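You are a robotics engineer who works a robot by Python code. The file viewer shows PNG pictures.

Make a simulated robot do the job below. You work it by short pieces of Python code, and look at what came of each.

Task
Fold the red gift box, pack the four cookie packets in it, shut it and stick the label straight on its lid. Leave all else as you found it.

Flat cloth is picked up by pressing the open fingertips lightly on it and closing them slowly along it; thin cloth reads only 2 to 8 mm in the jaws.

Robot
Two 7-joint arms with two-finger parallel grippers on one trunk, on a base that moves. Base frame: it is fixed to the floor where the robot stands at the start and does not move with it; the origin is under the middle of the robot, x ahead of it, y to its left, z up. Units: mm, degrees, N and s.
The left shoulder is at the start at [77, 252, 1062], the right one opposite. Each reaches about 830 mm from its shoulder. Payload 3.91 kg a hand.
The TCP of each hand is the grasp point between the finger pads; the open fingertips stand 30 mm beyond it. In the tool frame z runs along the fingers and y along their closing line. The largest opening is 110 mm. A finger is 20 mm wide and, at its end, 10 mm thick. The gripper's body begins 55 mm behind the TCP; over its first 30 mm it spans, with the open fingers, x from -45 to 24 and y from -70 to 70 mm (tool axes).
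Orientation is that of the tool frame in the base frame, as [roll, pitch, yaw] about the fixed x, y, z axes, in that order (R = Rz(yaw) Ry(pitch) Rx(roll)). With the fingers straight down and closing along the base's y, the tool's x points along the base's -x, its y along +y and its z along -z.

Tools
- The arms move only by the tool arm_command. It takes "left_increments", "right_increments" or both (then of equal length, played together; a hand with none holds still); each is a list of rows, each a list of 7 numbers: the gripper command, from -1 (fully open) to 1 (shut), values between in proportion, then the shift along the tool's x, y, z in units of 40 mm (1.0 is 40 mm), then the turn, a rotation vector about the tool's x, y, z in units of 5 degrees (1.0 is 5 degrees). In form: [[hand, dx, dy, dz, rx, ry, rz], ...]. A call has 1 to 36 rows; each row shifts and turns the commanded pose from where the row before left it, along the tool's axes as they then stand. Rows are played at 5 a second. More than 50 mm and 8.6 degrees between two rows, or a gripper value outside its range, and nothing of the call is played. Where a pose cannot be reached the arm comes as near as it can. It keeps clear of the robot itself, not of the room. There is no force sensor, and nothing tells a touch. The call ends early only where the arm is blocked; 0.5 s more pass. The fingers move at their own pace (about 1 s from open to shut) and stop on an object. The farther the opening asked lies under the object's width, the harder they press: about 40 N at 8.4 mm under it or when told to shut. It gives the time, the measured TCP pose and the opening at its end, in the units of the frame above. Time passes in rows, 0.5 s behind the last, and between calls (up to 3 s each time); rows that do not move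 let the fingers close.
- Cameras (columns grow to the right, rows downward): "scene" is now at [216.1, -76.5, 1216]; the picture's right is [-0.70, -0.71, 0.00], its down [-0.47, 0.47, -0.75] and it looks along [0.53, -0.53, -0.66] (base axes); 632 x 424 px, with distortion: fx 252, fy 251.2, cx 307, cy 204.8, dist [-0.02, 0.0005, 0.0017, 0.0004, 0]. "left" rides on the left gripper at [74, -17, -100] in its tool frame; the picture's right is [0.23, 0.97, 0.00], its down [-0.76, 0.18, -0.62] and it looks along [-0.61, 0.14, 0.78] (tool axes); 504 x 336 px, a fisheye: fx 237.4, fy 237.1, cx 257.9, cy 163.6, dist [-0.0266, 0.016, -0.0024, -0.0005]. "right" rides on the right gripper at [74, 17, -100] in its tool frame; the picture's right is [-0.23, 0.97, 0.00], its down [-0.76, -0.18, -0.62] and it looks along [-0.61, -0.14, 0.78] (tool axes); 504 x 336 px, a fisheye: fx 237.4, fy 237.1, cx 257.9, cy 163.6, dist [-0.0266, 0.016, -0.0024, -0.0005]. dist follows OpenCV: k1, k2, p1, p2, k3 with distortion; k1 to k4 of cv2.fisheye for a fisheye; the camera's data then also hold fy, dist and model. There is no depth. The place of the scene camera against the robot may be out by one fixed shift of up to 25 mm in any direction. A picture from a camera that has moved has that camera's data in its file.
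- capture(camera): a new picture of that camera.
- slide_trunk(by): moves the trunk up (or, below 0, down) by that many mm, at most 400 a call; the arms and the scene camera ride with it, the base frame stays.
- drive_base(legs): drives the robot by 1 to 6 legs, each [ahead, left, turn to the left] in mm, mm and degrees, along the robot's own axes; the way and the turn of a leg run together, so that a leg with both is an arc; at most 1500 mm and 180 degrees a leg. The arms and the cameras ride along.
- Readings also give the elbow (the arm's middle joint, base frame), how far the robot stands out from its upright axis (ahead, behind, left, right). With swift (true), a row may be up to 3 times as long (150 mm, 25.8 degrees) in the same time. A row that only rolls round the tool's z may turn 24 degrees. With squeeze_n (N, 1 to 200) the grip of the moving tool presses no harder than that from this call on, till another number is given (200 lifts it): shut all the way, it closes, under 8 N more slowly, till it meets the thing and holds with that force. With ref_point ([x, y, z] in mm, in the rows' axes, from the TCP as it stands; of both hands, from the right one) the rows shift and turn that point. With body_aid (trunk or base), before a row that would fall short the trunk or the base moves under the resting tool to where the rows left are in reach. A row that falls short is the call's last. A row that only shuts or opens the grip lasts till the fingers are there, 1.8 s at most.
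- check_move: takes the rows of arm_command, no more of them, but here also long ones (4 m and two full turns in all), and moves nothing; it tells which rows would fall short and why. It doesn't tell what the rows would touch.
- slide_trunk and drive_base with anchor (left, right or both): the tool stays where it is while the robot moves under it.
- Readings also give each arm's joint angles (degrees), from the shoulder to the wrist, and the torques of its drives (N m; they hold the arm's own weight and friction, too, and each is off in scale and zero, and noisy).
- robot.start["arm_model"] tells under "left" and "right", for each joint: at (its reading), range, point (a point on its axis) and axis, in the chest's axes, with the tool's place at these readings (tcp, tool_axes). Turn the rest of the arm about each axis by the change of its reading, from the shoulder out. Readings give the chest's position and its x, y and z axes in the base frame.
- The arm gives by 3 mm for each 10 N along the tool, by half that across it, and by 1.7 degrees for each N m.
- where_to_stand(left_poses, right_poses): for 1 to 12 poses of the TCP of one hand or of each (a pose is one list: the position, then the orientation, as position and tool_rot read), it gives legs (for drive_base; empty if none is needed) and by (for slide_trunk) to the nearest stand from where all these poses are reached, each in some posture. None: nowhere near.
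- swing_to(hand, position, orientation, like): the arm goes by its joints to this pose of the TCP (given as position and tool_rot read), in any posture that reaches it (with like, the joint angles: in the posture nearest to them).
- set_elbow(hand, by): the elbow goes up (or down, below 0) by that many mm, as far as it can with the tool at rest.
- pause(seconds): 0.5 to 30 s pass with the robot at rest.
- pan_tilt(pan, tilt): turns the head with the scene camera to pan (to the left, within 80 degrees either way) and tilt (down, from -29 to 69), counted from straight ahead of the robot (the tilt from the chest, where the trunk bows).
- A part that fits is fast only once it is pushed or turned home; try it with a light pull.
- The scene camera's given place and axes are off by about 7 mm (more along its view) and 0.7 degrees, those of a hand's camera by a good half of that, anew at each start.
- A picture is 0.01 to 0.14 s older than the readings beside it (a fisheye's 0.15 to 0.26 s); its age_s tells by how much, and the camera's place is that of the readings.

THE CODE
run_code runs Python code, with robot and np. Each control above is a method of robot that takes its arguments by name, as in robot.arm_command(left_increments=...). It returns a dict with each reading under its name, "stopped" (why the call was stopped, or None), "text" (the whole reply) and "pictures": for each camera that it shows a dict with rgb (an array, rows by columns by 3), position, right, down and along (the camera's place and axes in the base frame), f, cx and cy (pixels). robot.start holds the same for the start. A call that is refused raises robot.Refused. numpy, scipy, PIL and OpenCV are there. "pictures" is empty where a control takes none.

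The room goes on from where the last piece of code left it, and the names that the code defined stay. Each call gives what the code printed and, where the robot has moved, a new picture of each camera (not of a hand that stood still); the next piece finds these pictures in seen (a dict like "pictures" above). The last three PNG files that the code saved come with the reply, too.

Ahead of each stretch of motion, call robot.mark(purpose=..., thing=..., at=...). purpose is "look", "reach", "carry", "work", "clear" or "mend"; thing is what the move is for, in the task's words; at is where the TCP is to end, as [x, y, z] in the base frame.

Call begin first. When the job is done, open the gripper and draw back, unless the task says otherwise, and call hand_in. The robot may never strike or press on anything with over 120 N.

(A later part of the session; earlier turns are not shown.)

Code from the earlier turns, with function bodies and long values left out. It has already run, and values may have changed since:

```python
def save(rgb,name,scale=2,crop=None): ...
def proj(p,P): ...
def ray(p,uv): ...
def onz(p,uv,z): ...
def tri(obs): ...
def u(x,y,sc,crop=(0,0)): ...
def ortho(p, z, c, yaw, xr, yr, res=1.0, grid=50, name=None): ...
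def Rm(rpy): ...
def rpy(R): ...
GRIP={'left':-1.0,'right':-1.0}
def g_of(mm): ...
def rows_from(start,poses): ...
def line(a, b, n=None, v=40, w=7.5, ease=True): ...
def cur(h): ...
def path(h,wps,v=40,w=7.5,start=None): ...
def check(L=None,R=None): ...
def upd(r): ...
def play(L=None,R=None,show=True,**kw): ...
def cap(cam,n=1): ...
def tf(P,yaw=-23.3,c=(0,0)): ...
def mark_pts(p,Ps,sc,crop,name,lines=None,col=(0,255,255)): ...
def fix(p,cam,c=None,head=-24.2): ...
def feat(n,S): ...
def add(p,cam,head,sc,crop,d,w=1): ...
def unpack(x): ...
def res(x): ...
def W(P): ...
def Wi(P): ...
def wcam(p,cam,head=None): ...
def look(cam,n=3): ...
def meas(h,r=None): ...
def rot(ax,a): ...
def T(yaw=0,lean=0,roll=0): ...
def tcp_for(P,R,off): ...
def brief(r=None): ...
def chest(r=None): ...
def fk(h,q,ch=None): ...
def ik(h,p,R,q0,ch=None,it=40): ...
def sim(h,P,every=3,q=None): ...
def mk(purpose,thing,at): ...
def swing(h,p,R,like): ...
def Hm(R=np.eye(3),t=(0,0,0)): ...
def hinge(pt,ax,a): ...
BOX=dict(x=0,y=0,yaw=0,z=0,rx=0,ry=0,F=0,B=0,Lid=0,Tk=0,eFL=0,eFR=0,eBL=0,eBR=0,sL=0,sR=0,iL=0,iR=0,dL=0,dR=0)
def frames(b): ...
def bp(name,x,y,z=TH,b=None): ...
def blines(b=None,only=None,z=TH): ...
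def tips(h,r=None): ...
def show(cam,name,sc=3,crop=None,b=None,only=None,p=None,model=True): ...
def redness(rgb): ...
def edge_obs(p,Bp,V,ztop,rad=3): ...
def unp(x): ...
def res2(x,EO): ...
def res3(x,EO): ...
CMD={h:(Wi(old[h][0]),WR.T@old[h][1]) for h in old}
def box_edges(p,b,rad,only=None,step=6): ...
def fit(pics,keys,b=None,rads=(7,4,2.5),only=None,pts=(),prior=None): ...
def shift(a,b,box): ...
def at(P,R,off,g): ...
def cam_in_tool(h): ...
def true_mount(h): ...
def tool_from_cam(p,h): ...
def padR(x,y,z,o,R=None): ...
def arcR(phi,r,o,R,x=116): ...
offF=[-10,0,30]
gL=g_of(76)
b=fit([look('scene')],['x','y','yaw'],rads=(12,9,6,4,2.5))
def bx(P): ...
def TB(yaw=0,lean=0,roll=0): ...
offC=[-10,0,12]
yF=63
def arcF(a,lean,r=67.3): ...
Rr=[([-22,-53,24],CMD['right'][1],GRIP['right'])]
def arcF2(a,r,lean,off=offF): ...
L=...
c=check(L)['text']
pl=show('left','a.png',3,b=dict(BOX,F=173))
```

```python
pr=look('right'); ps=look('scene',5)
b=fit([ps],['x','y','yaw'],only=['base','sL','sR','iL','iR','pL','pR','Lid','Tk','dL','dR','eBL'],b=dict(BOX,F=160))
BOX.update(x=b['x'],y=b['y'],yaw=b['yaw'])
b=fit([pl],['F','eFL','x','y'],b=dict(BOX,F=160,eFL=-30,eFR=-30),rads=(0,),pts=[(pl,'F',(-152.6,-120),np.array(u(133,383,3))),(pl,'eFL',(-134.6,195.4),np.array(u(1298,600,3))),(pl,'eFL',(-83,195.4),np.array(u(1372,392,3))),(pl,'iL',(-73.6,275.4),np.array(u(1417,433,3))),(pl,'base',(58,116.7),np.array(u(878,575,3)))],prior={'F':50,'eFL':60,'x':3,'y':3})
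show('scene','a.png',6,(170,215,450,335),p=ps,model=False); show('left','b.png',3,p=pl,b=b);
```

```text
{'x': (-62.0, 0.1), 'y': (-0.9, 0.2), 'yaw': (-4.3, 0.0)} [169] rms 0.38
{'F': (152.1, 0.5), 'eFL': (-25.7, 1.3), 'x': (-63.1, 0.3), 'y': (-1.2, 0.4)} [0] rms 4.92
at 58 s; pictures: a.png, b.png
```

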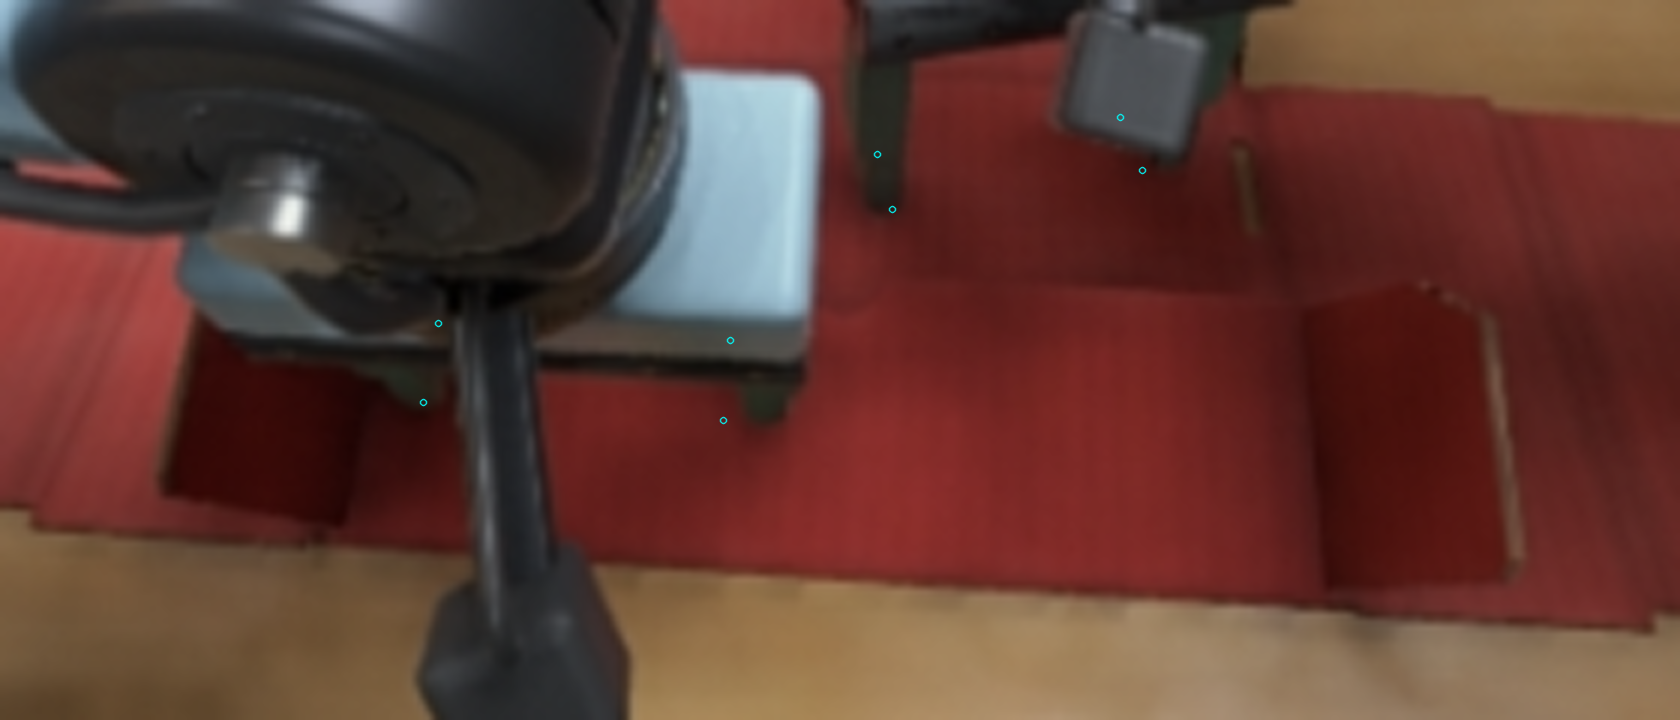

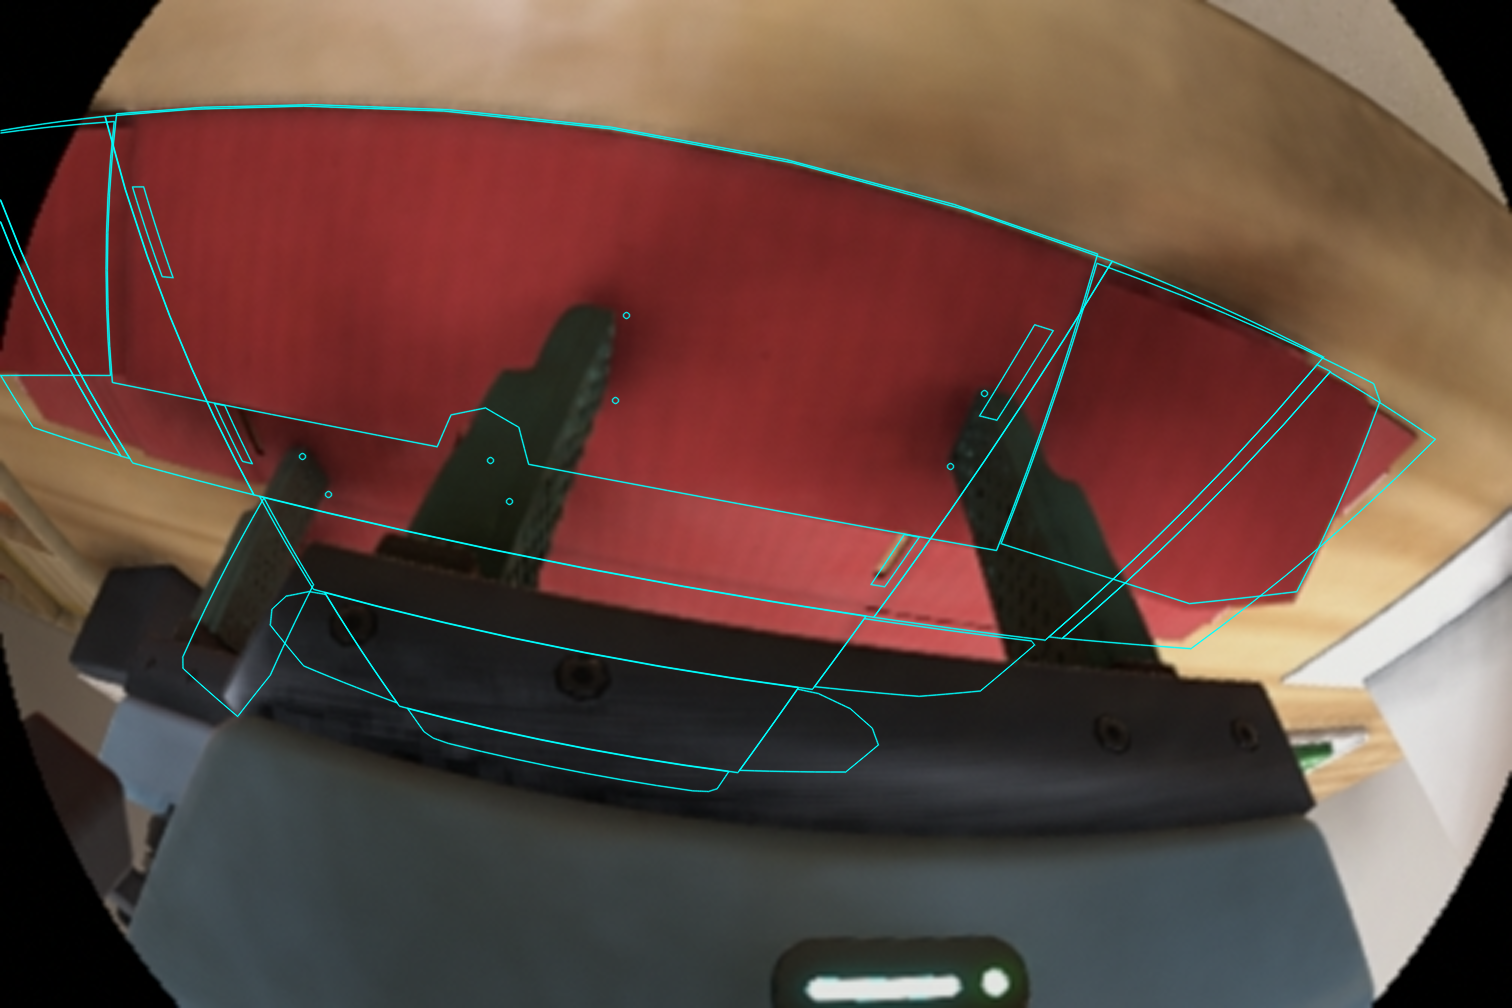

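```python
def tipP(P,R,g): return at(bx(P),R,[0,0,30],g)
L=[arcF2(155,56,13),arcF2(135,56,12),arcF2(112,56,10),arcF2(90,56,7),tipP([-112,72,54],TB(0,4),gL),tipP([-130,92,50],TB(0,1),g_of(50)),tipP([-136,120,45],TB(0,0),g_of(20))]
c=check(L)['text']; print(c); assert c.startswith('every')
mk('reach','the red gift box (left front corner flap)',L[-1][0])
play(L); BOX.update(F=77,eFL=0,eFR=0)
pl=look('left'); ps=look('scene',4); b=fit([ps],['x','y','yaw','F','eFR','eFL'],rads=(10,7,4,2.5))
show('scene','a.png',4,(130,135,510,355),p=ps,b=b); show('left','b.png',3,p=pl,b=b);
```

```text
every row is in reach
["left joints allow a turn about the tool's z of: [90.0, -260.0]"]
left pos [-187.3  129.2   76. ] open 19.7 err [1.3 0.2 1. ] [-0.3  0.2  0. ] J [121.0, 39.2, -80.7, 138.1, -83.8, 96.1, -83.3] elb [-159.  437.  228.] tq [15.2, -0.3, 6.29, 0.27, -0.03, -0.17, -0.12]
right pos [-19.3 -51.9  31.9] open 76.1 err [2.7 1.1 7.9] [ 0.1 -0.3 -0.3] J [119.1, 19.3, -87.4, 95.0, -92.8, 91.7, -116.0] elb [-134. -337.  211.] tq [10.73, -1.25, 1.64, 0.08, 0.39, -0.36, -0.09]
{'x': (-61.7, 0.1), 'y': (-0.9, 0.2), 'yaw': (-4.4, 0.0), 'F': (63.2, 0.4), 'eFR': (9.3, 0.6), 'eFL': (0.0, 20.0)} [216] rms 0.63
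at 60 s; pictures: scene, left, a.png, b.png
```

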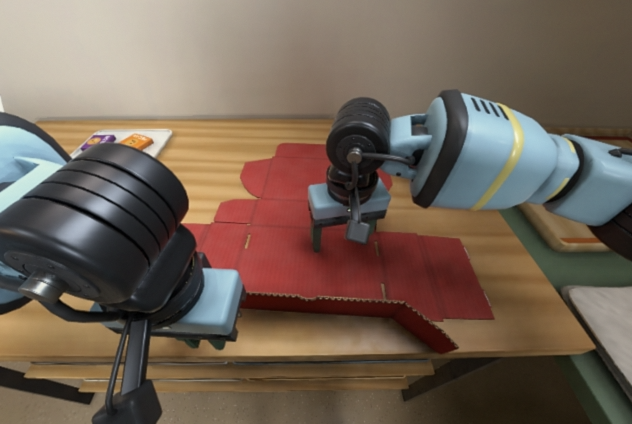

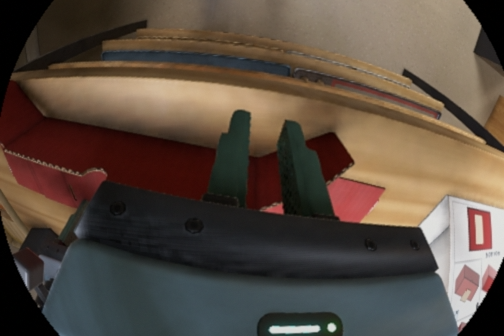

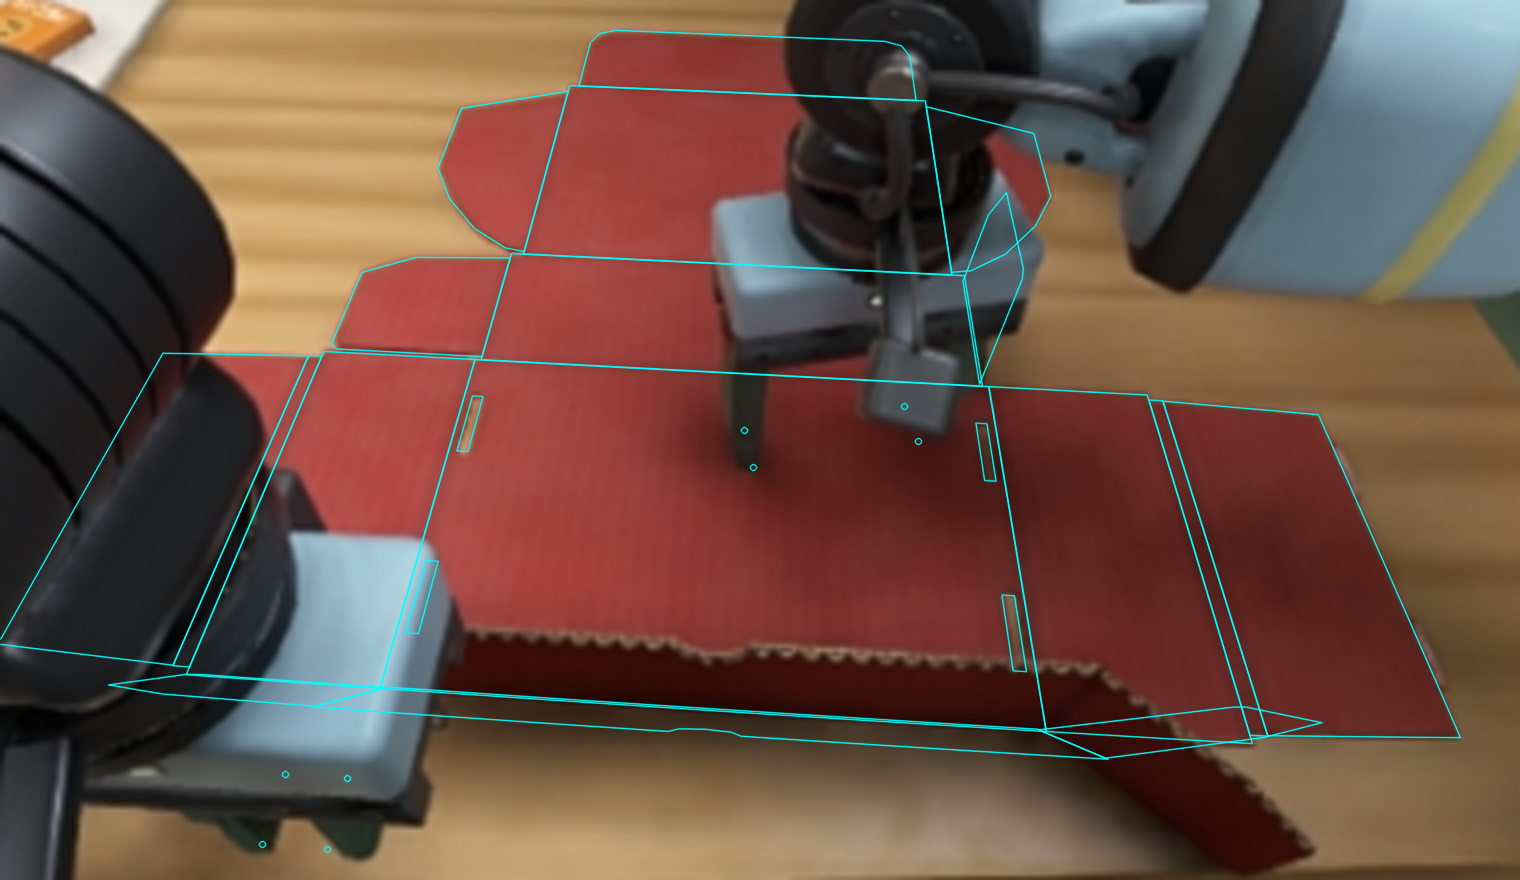

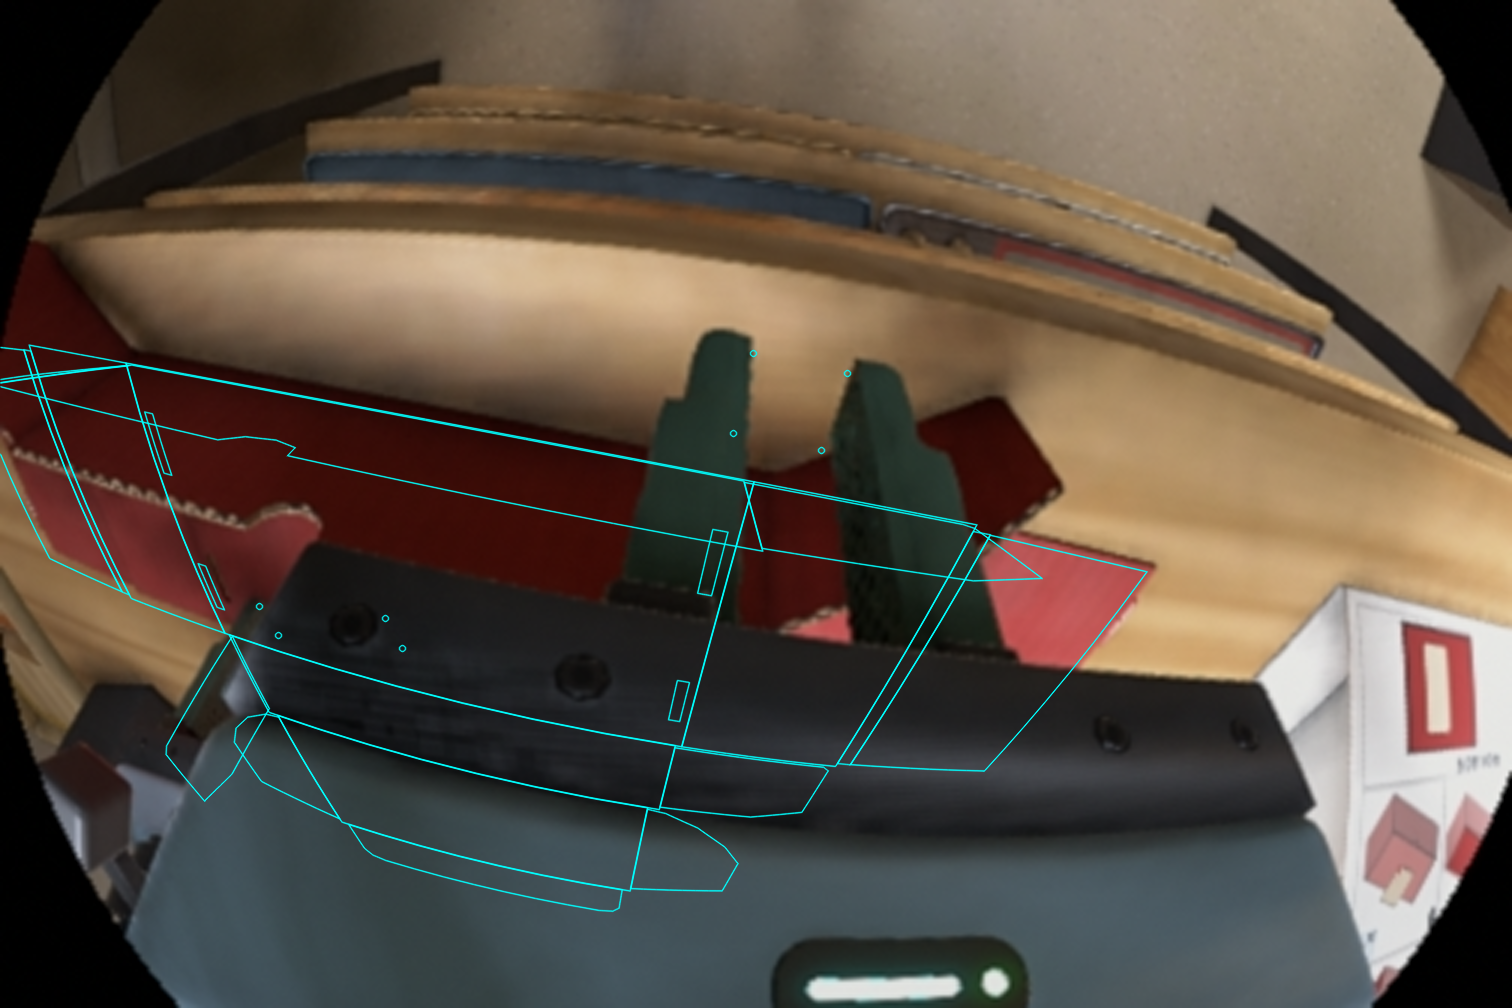

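```python
cs=(130,135)
BOX.update(x=-61.8,y=-0.9,yaw=-4.4)
pts=[(ps,'F',(-152.6,-120),np.array(u(1100,668,4,cs))),(ps,'F',(-152.6,-11),np.array(u(750,650,4,cs))),(ps,'F',(-152.6,11),np.array(u(678,642,4,cs))),(ps,'eFR',(-134.6,-195.4),np.array(u(1311,852,4,cs))),
 (pl,'eFL',(-134.6,195.4),np.array(u(1060,490,3))),(pl,'eFL',(-83,195.4),np.array(u(1003,397,3))),(pl,'F',(-152.6,-11),np.array(u(246,524,3)))]
b=fit([ps],['F','eFL','eFR'],b=dict(BOX,F=95,eFL=-35,eFR=-35),rads=(0,),pts=pts,prior={'F':50,'eFL':60,'eFR':60})
show('scene','a.png',4,(130,135,510,365),p=ps,b=b); show('left','b.png',3,p=pl,b=b);
```

```text
{'F': (83.5, 0.3), 'eFL': (-35.6, 0.3), 'eFR': (-35.5, 0.4)} [0] rms 4.88
at 60 s; pictures: a.png, b.png
```

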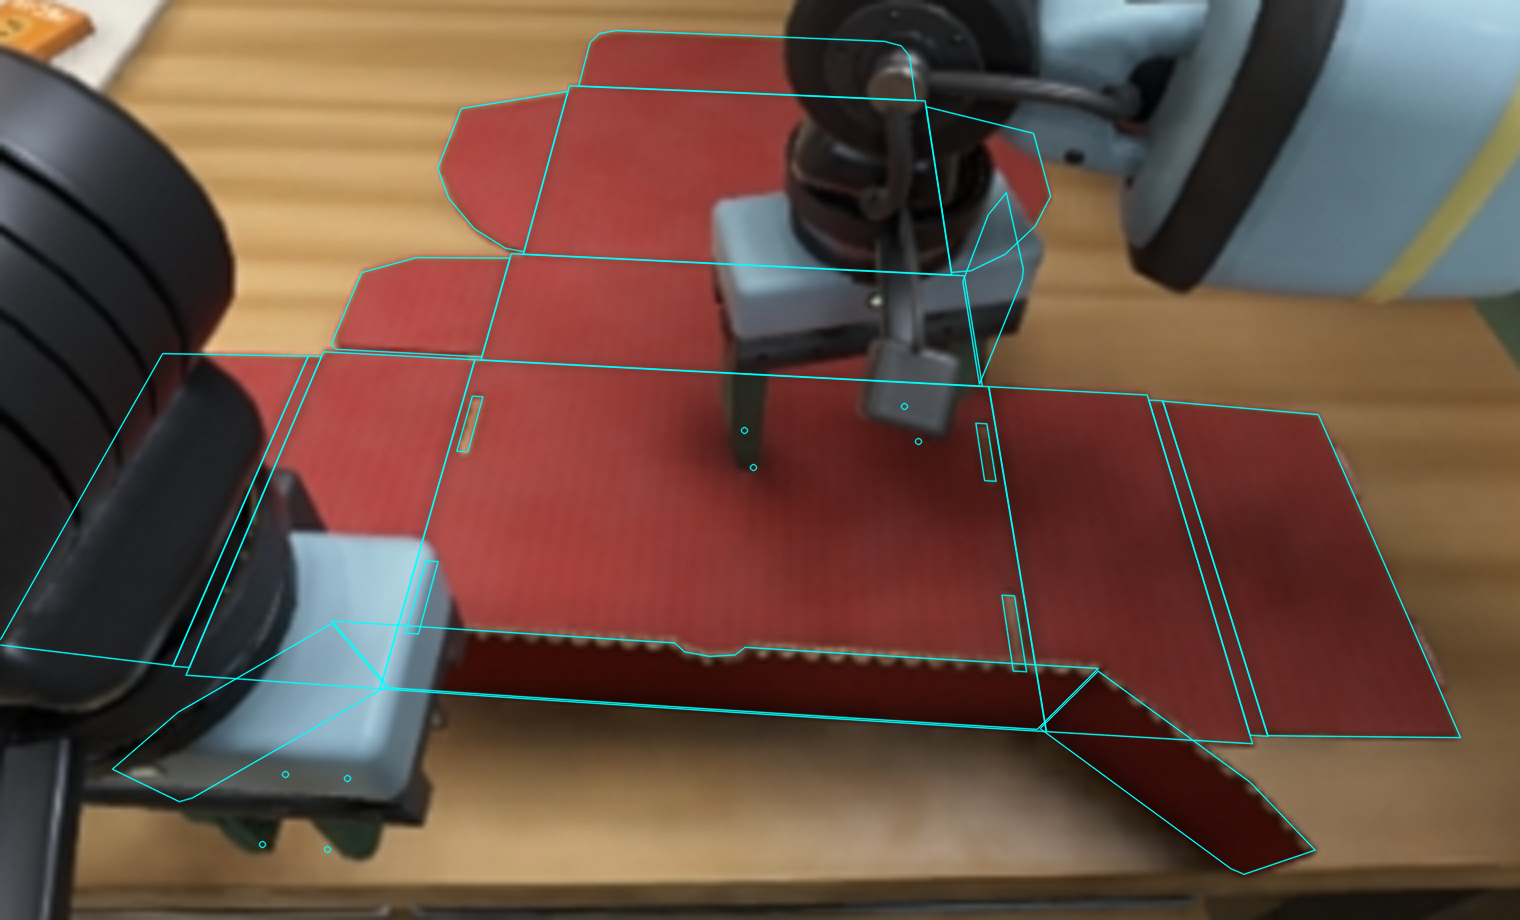

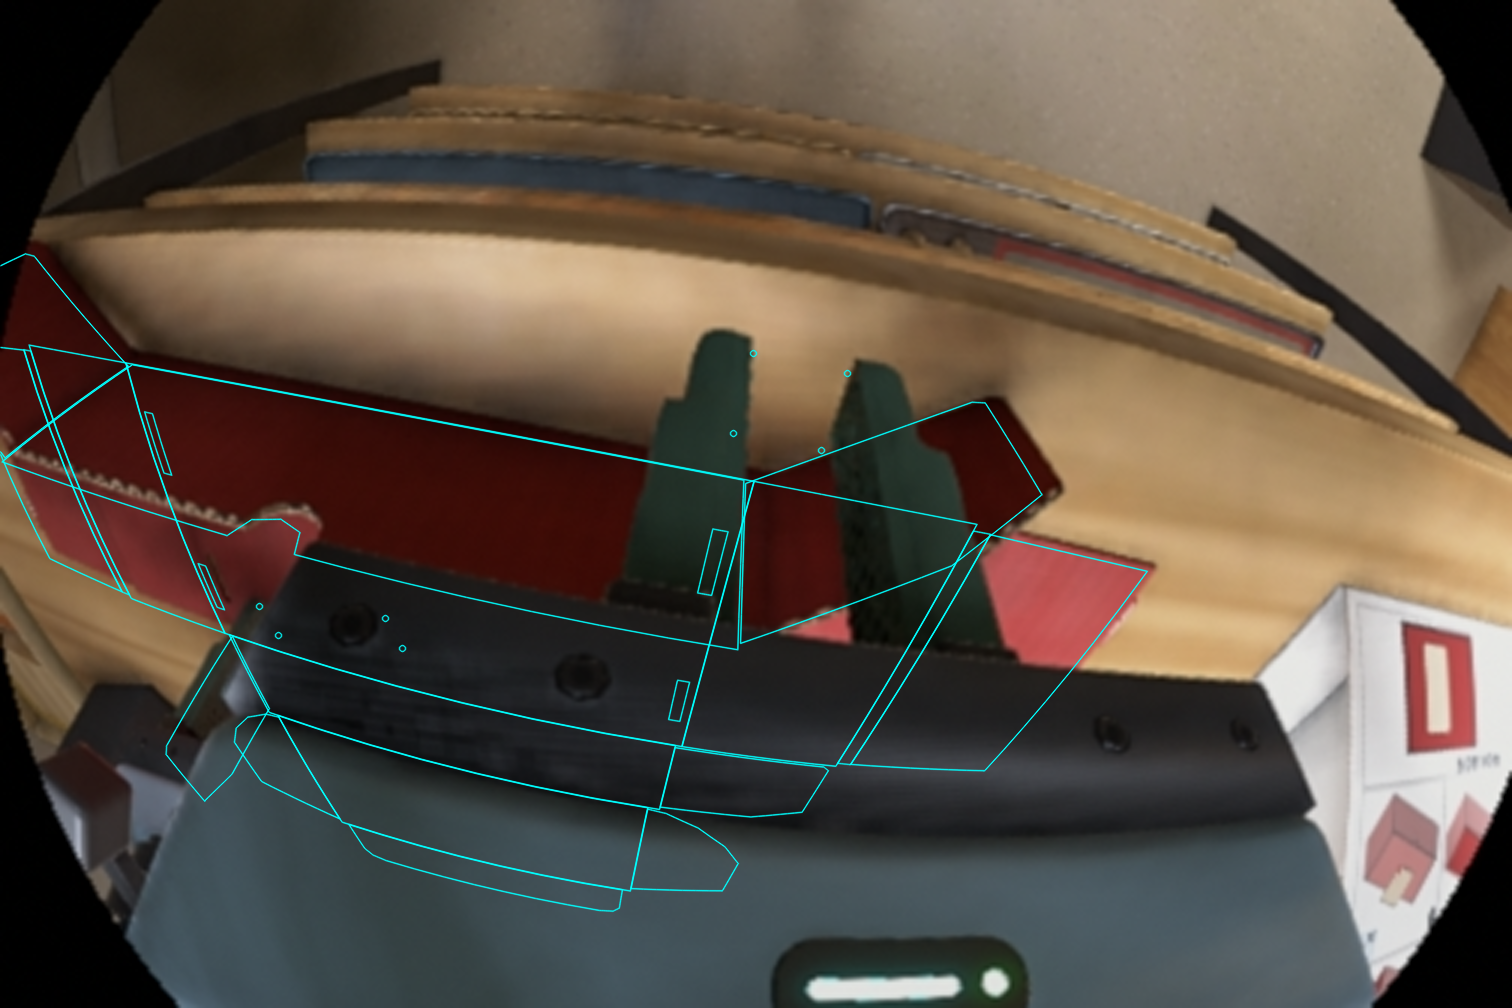

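```python
BOX.update(F=83.5,eFL=-35,eFR=-35)
def orbit(side,phi,l,z,lean,extra=0,g=1.0,front=True):
    sg=1 if side=='L' else -1; t=np.radians(phi); d=10*abs(np.cos(t))+(10+8*min(1,max(0,(150-phi)/40)))*abs(np.sin(t))+2+extra
    x=-80-3+l*np.sin(t)-d*np.cos(t); y=120+l*np.cos(t)+d*np.sin(t)
    return tipP([x if front else -x,sg*y,z],TB(0,lean),g)
gc=g_of(1.0)
L=[tipP([-139,132,30],TB(0,1),gc),orbit('L',-35,48,17,2,5,gc)]+[orbit('L',a,l,15,le,0,gc) for a,l,le in[(-18,49,4),(0,50,6),(22,50,6),(46,50,5),(72,49,3),(98,48,1),(122,47,0),(144,46,0),(162,45,0),(175,45,0),(181,45,0)]]
c=check(L)['text']; print(c,L[-1][0]); assert c.startswith('every')
mk('work','the red gift box (fold the left front corner flap in)',L[-1][0])
play(L); print(np.round(tips('left'),1))
b=dict(BOX,F=75,eFL=173); pl=show('left','a.png',3,b=b); show('right','b.png',3,b=b);
```

```text
every row is in reach [-127.46   79.17   45.  ]
["left joints allow a turn about the tool's z of: [80.0, -260.0]"]
left pos [-124.2   80.8   48.2] open 0.0 err [3.2 1.6 3.2] [-0.1 -0.7  0.2] J [117.8, 30.1, -83.5, 122.8, -91.3, 95.6, -90.0] elb [-134.  388.  208.] tq [13.04, -1.53, 5.86, 3.15, 2.29, -0.22, -0.13]
right pos [-21.1 -50.7  32. ] open 76.1 err [0.9 2.3 8. ] [-0.1 -0.1  0.4] J [119.1, 19.3, -87.3, 95.2, -92.5, 91.9, -116.4] elb [-132. -337.  210.] tq [10.93, -0.49, 2.07, -1.13, -0.56, -0.9, 0.17]
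[[-113.9   80.    18.3]
 [-113.9   80.    18.3]
 [-133.8   81.5   18.1]
 [-133.8   81.5   18.1]]
at 63 s; pictures: scene, left, a.png, b.png
```

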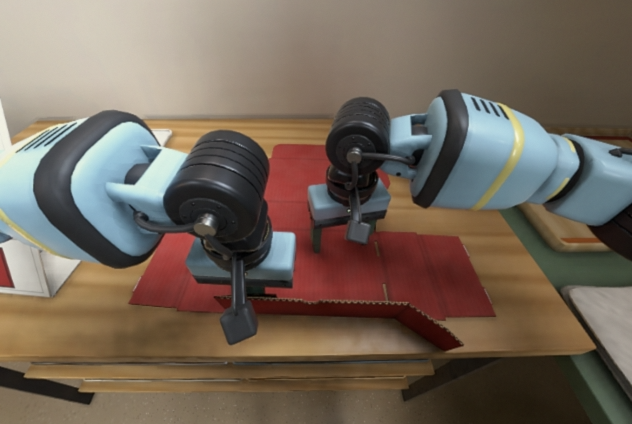

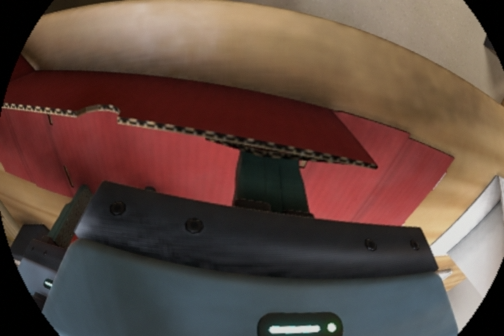

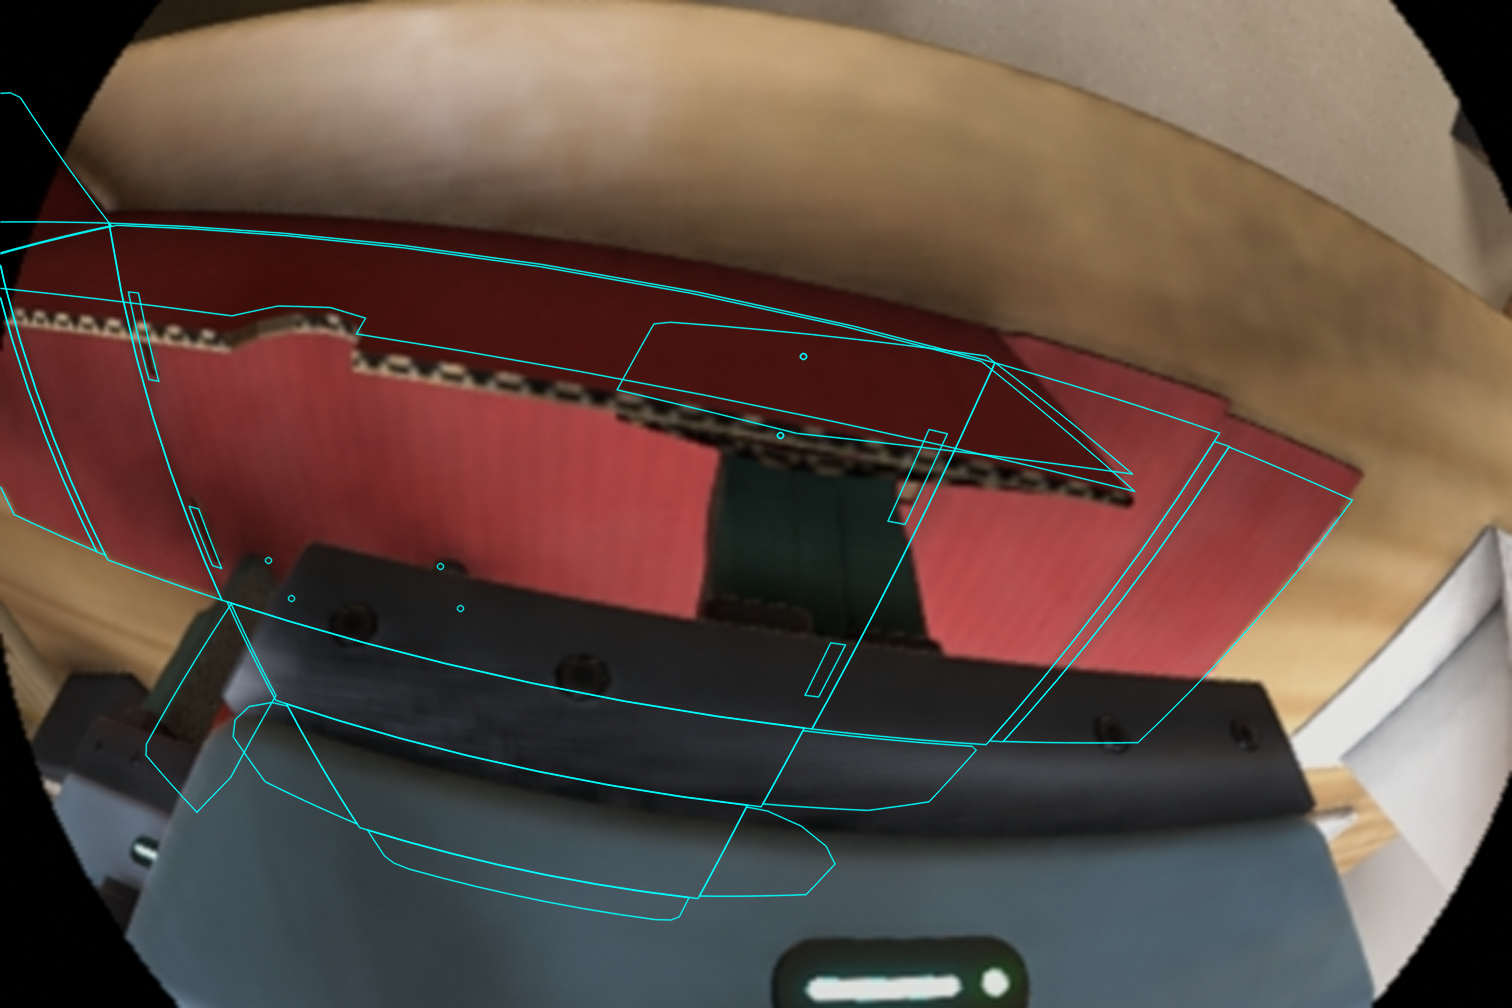

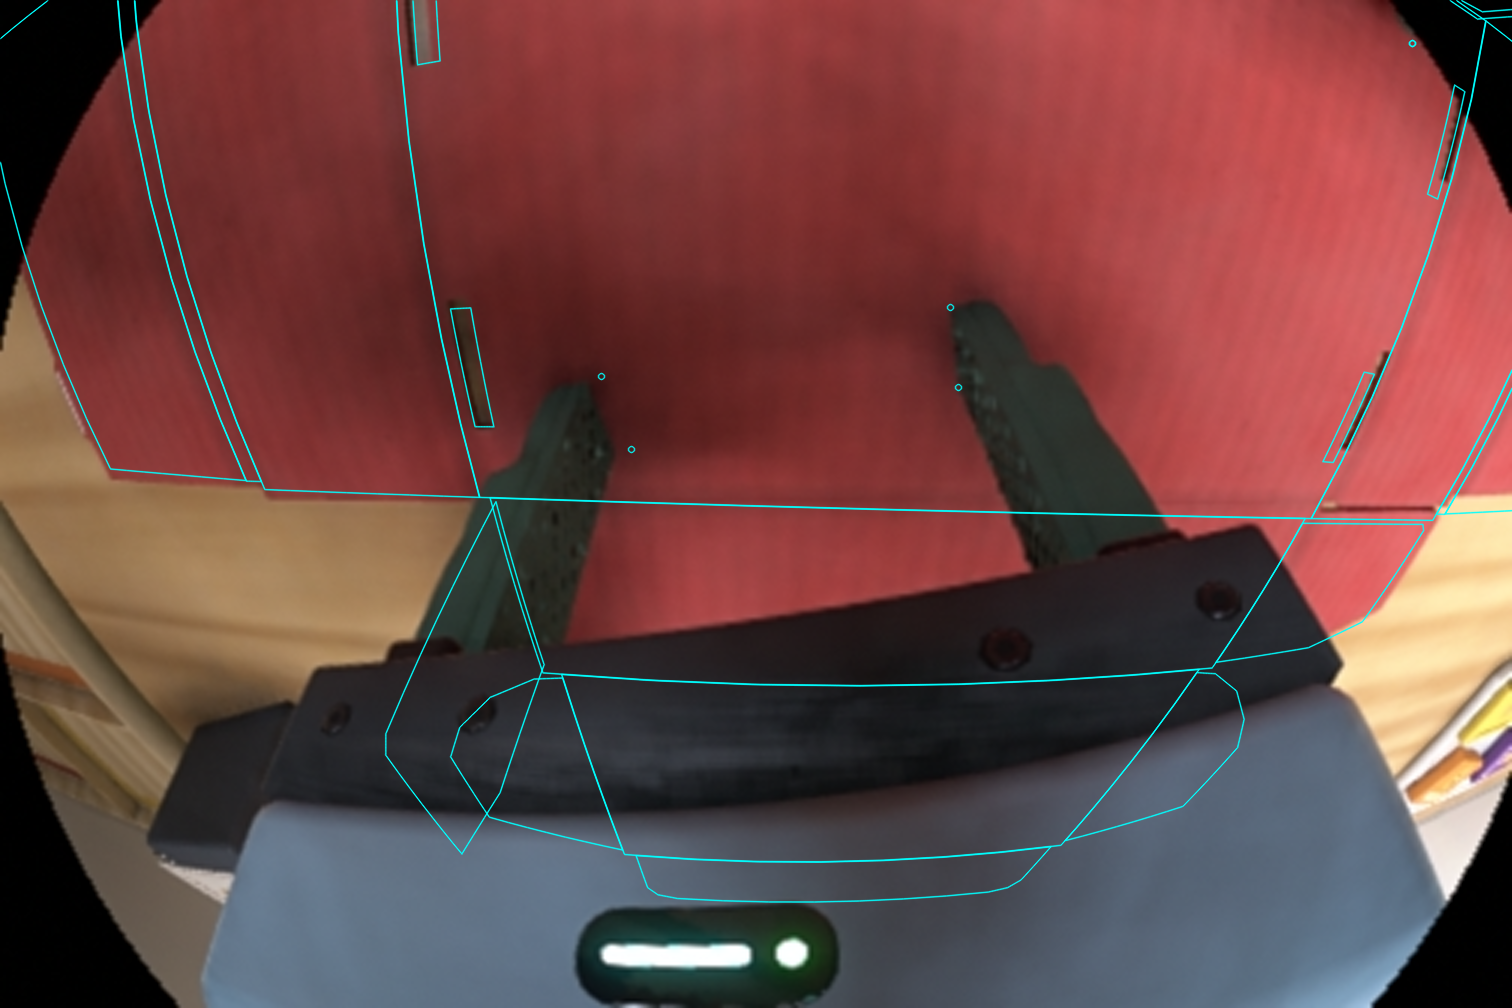

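```python
FLAT=['base','sL','sR','iL','iR','pL','pR','Lid','Tk','dL','dR','eBL']
b=fit([look('scene')],['x','y','yaw'],only=FLAT); BOX.update(x=b['x'],y=b['y'],yaw=b['yaw'])
offL=[0,30,30]; RL1=TB(0,0,-3.5); g60=g_of(60)
L=[orbit('L',160,46,17,0,0,gc),orbit('L',132,50,20,0,2,gc),orbit('L',104,56,24,0,4,gc),tipP([-5,152,28],TB(0),g_of(10)),tipP([35,164,26],TB(0,0,-1),g_of(30)),tipP([72,170,20],TB(0,0,-2),g_of(50)),at(bx([102,203,12]),RL1,offL,g60),at(bx([110,203,6]),RL1,offL,g60)]
pR,RRh=CMD['right']; piv=pR+RRh@np.array([10,0,30]); RH2=T(10,20,0)
Rr=[at(piv,T(10,a,0),[10,0,30],GRIP['right']) for a in(0,3,7,12,17,20)]
c=check(L,Rr)['text']; print(c); assert c.startswith('every')
mk('reach','the red gift box (left back corner flap)',L[-1][0])
play(L,Rr); BOX.update(eFL=87)
ps=look('scene',4); b=fit([ps],['x','y','yaw'],only=FLAT); BOX.update(x=b['x'],y=b['y'],yaw=b['yaw'])
show('scene','a.png',4,(130,135,510,365),p=ps); pl=look('left'); b=fit([pl],['x','y','z'],only=FLAT); t,R=tool_from_cam(pl,'left'); print(t,t-[b['x']-BOX['x'],b['y']-BOX['y'],b['z']],CMD['left'][0])
show('left','b.png',4,(80,0,460,230),p=pl,b=b);
```

```text
{'x': (-66.0, 0.1), 'y': (-2.2, 0.2), 'yaw': (-2.6, 0.0)} [165] rms 0.53
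every row is in reach
["left joints allow a turn about the tool's z of: [40.0, -300.0]", "right joints allow a turn about the tool's z of: [290.0, -70.0]"]
left pos [ 51.5 168.2  39.3] open 59.8 err [-0.4  0.7  1.5] [ 0.1 -0.1 -0.1] J [117.9, 35.0, -83.3, 88.9, -91.3, 91.6, -127.4] elb [-147.  414.  211.] tq [18.93, 0.86, 7.1, 1.6, 0.09, -0.37, -0.13]
right pos [-31.1 -53.2  33.6] open 76.1 err [1.6 1.7 8. ] [ 0.1 -0.3  0.2] J [119.8, 24.9, -90.0, 113.2, -111.9, 85.3, -102.8] elb [-144. -370.  212.] tq [10.17, -0.41, 2.26, -0.53, 0.47, -0.46, -0.02]
{'x': (-66.0, 0.1), 'y': (-2.3, 0.1), 'yaw': (-2.7, 0.0)} [227] rms 0.65
{'x': (-65.5, 0.1), 'y': (-0.1, 0.1), 'z': (0.1, 0.2)} [85] rms 0.81
[ 51.83 168.72  39.97] [ 51.32 166.49  39.91] [ 51.93 167.46  37.78]
at 65 s; pictures: scene, right, left, a.png, b.png
```

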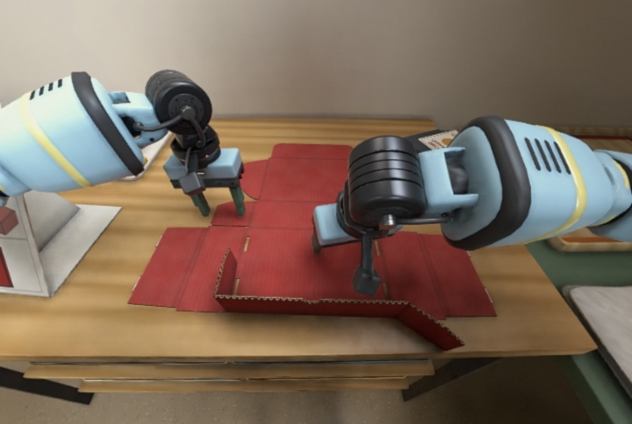

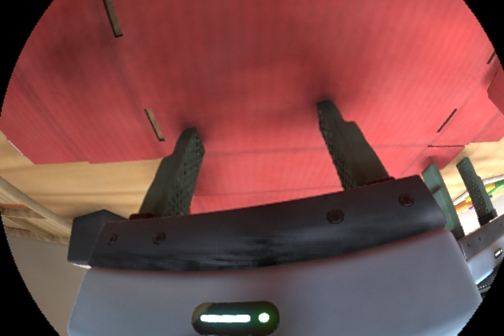

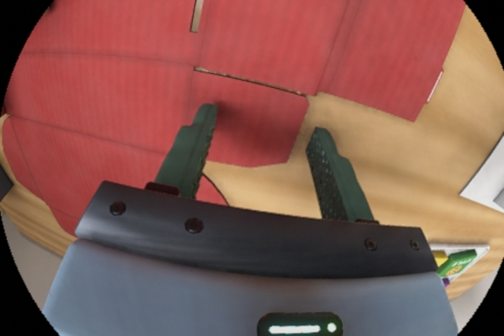

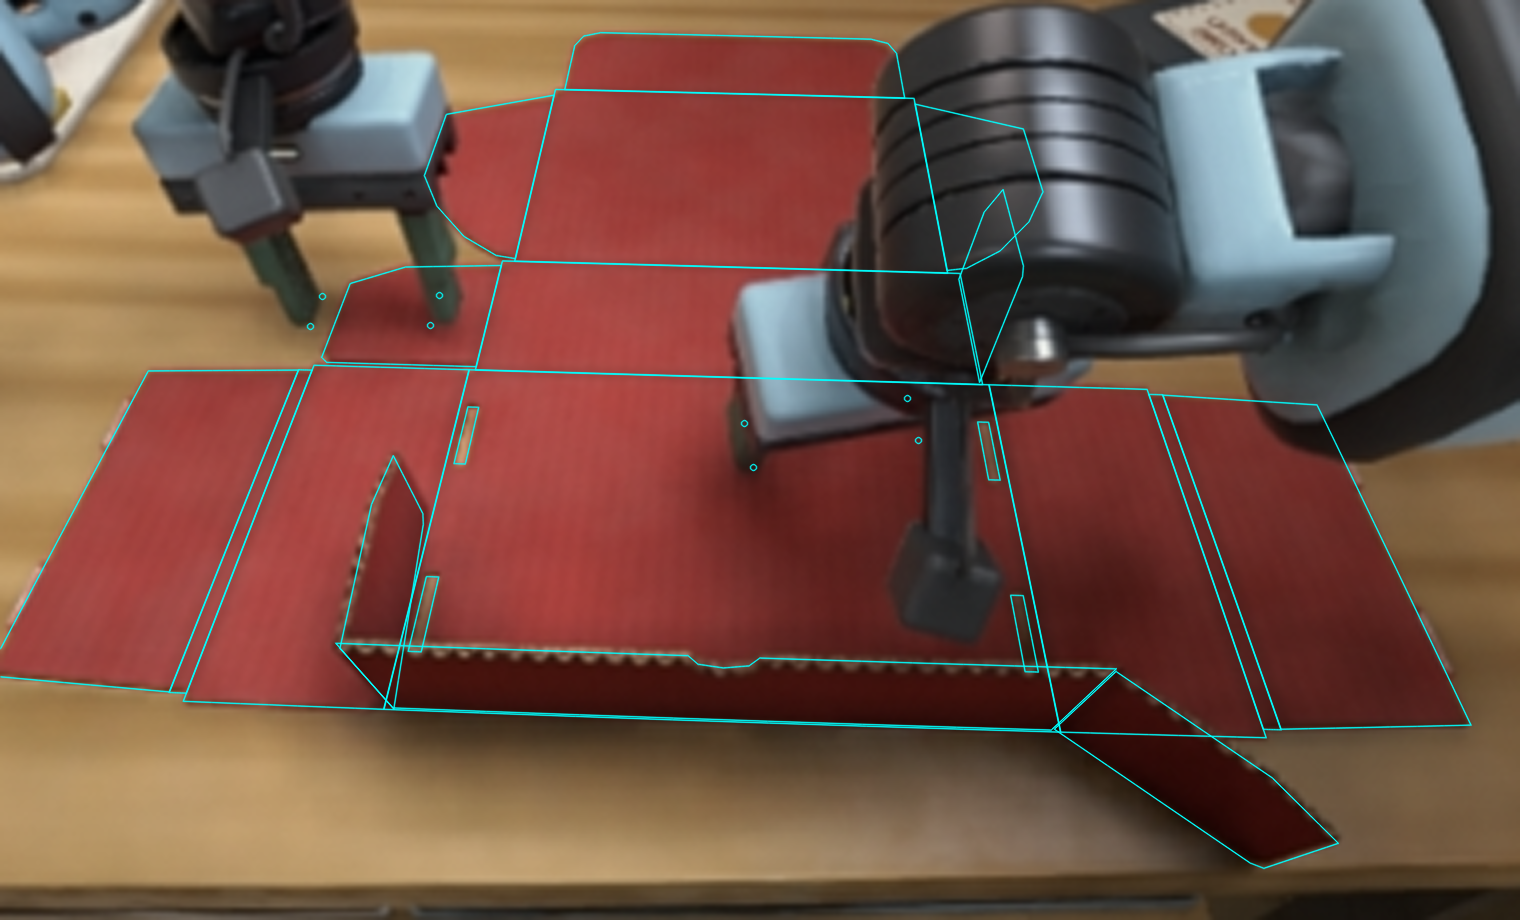

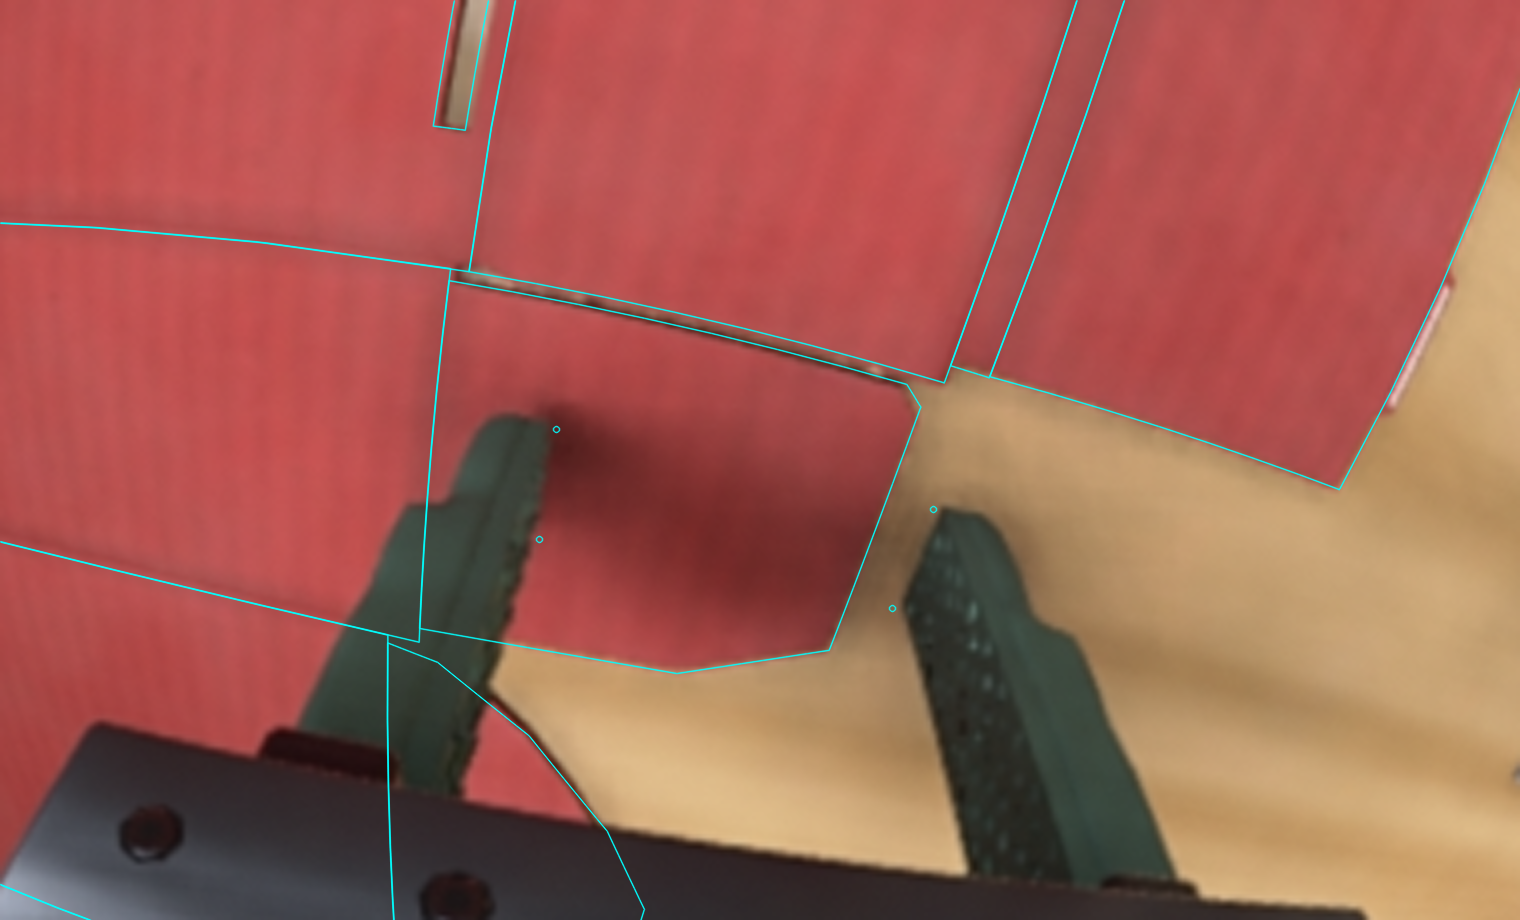

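```python
RL1=TB(0,0,-3.8)
L=[at(bx([110,201,0]),RL1,offL,g60),at(bx([110,198,-2.3]),RL1,offL,g60),at(bx([110,192,-2.3]),RL1,offL,g60),at(bx([110,187.5,-1.6]),RL1,offL,g60)]
mk('work','the red gift box (fold the left back corner flap up)',L[-1][0])
play(L); pl=show('left','a.png',6,(160,70,390,200),model=False); fit([look('scene')],['x','y','yaw'],only=FLAT);
```

```text
["left joints allow a turn about the tool's z of: [40.0, -300.0]"]
left pos [ 53.3 160.   31.4] open 61.5 err [2.  8.1 1.1] [ 0.9 -0.   0. ] J [117.3, 33.5, -83.7, 88.4, -92.3, 91.2, -126.2] elb [-142.  408.  205.] tq [19.28, -6.7, 8.39, 3.72, 1.68, -2.72, -0.1]
right pos [-31.1 -53.2  33.6] open 76.1 err [1.6 1.6 8. ] [-0.1 -0.2  0.2] J [119.8, 25.1, -89.9, 113.2, -111.8, 85.3, -102.9] elb [-144. -370.  212.] tq [10.28, -1.81, 2.71, -0.22, 0.47, -1.05, -0.01]
{'x': (-66.0, 0.1), 'y': (-2.4, 0.2), 'yaw': (-2.7, 0.0)} [218] rms 0.71
at 66 s; pictures: scene, left, a.png
```

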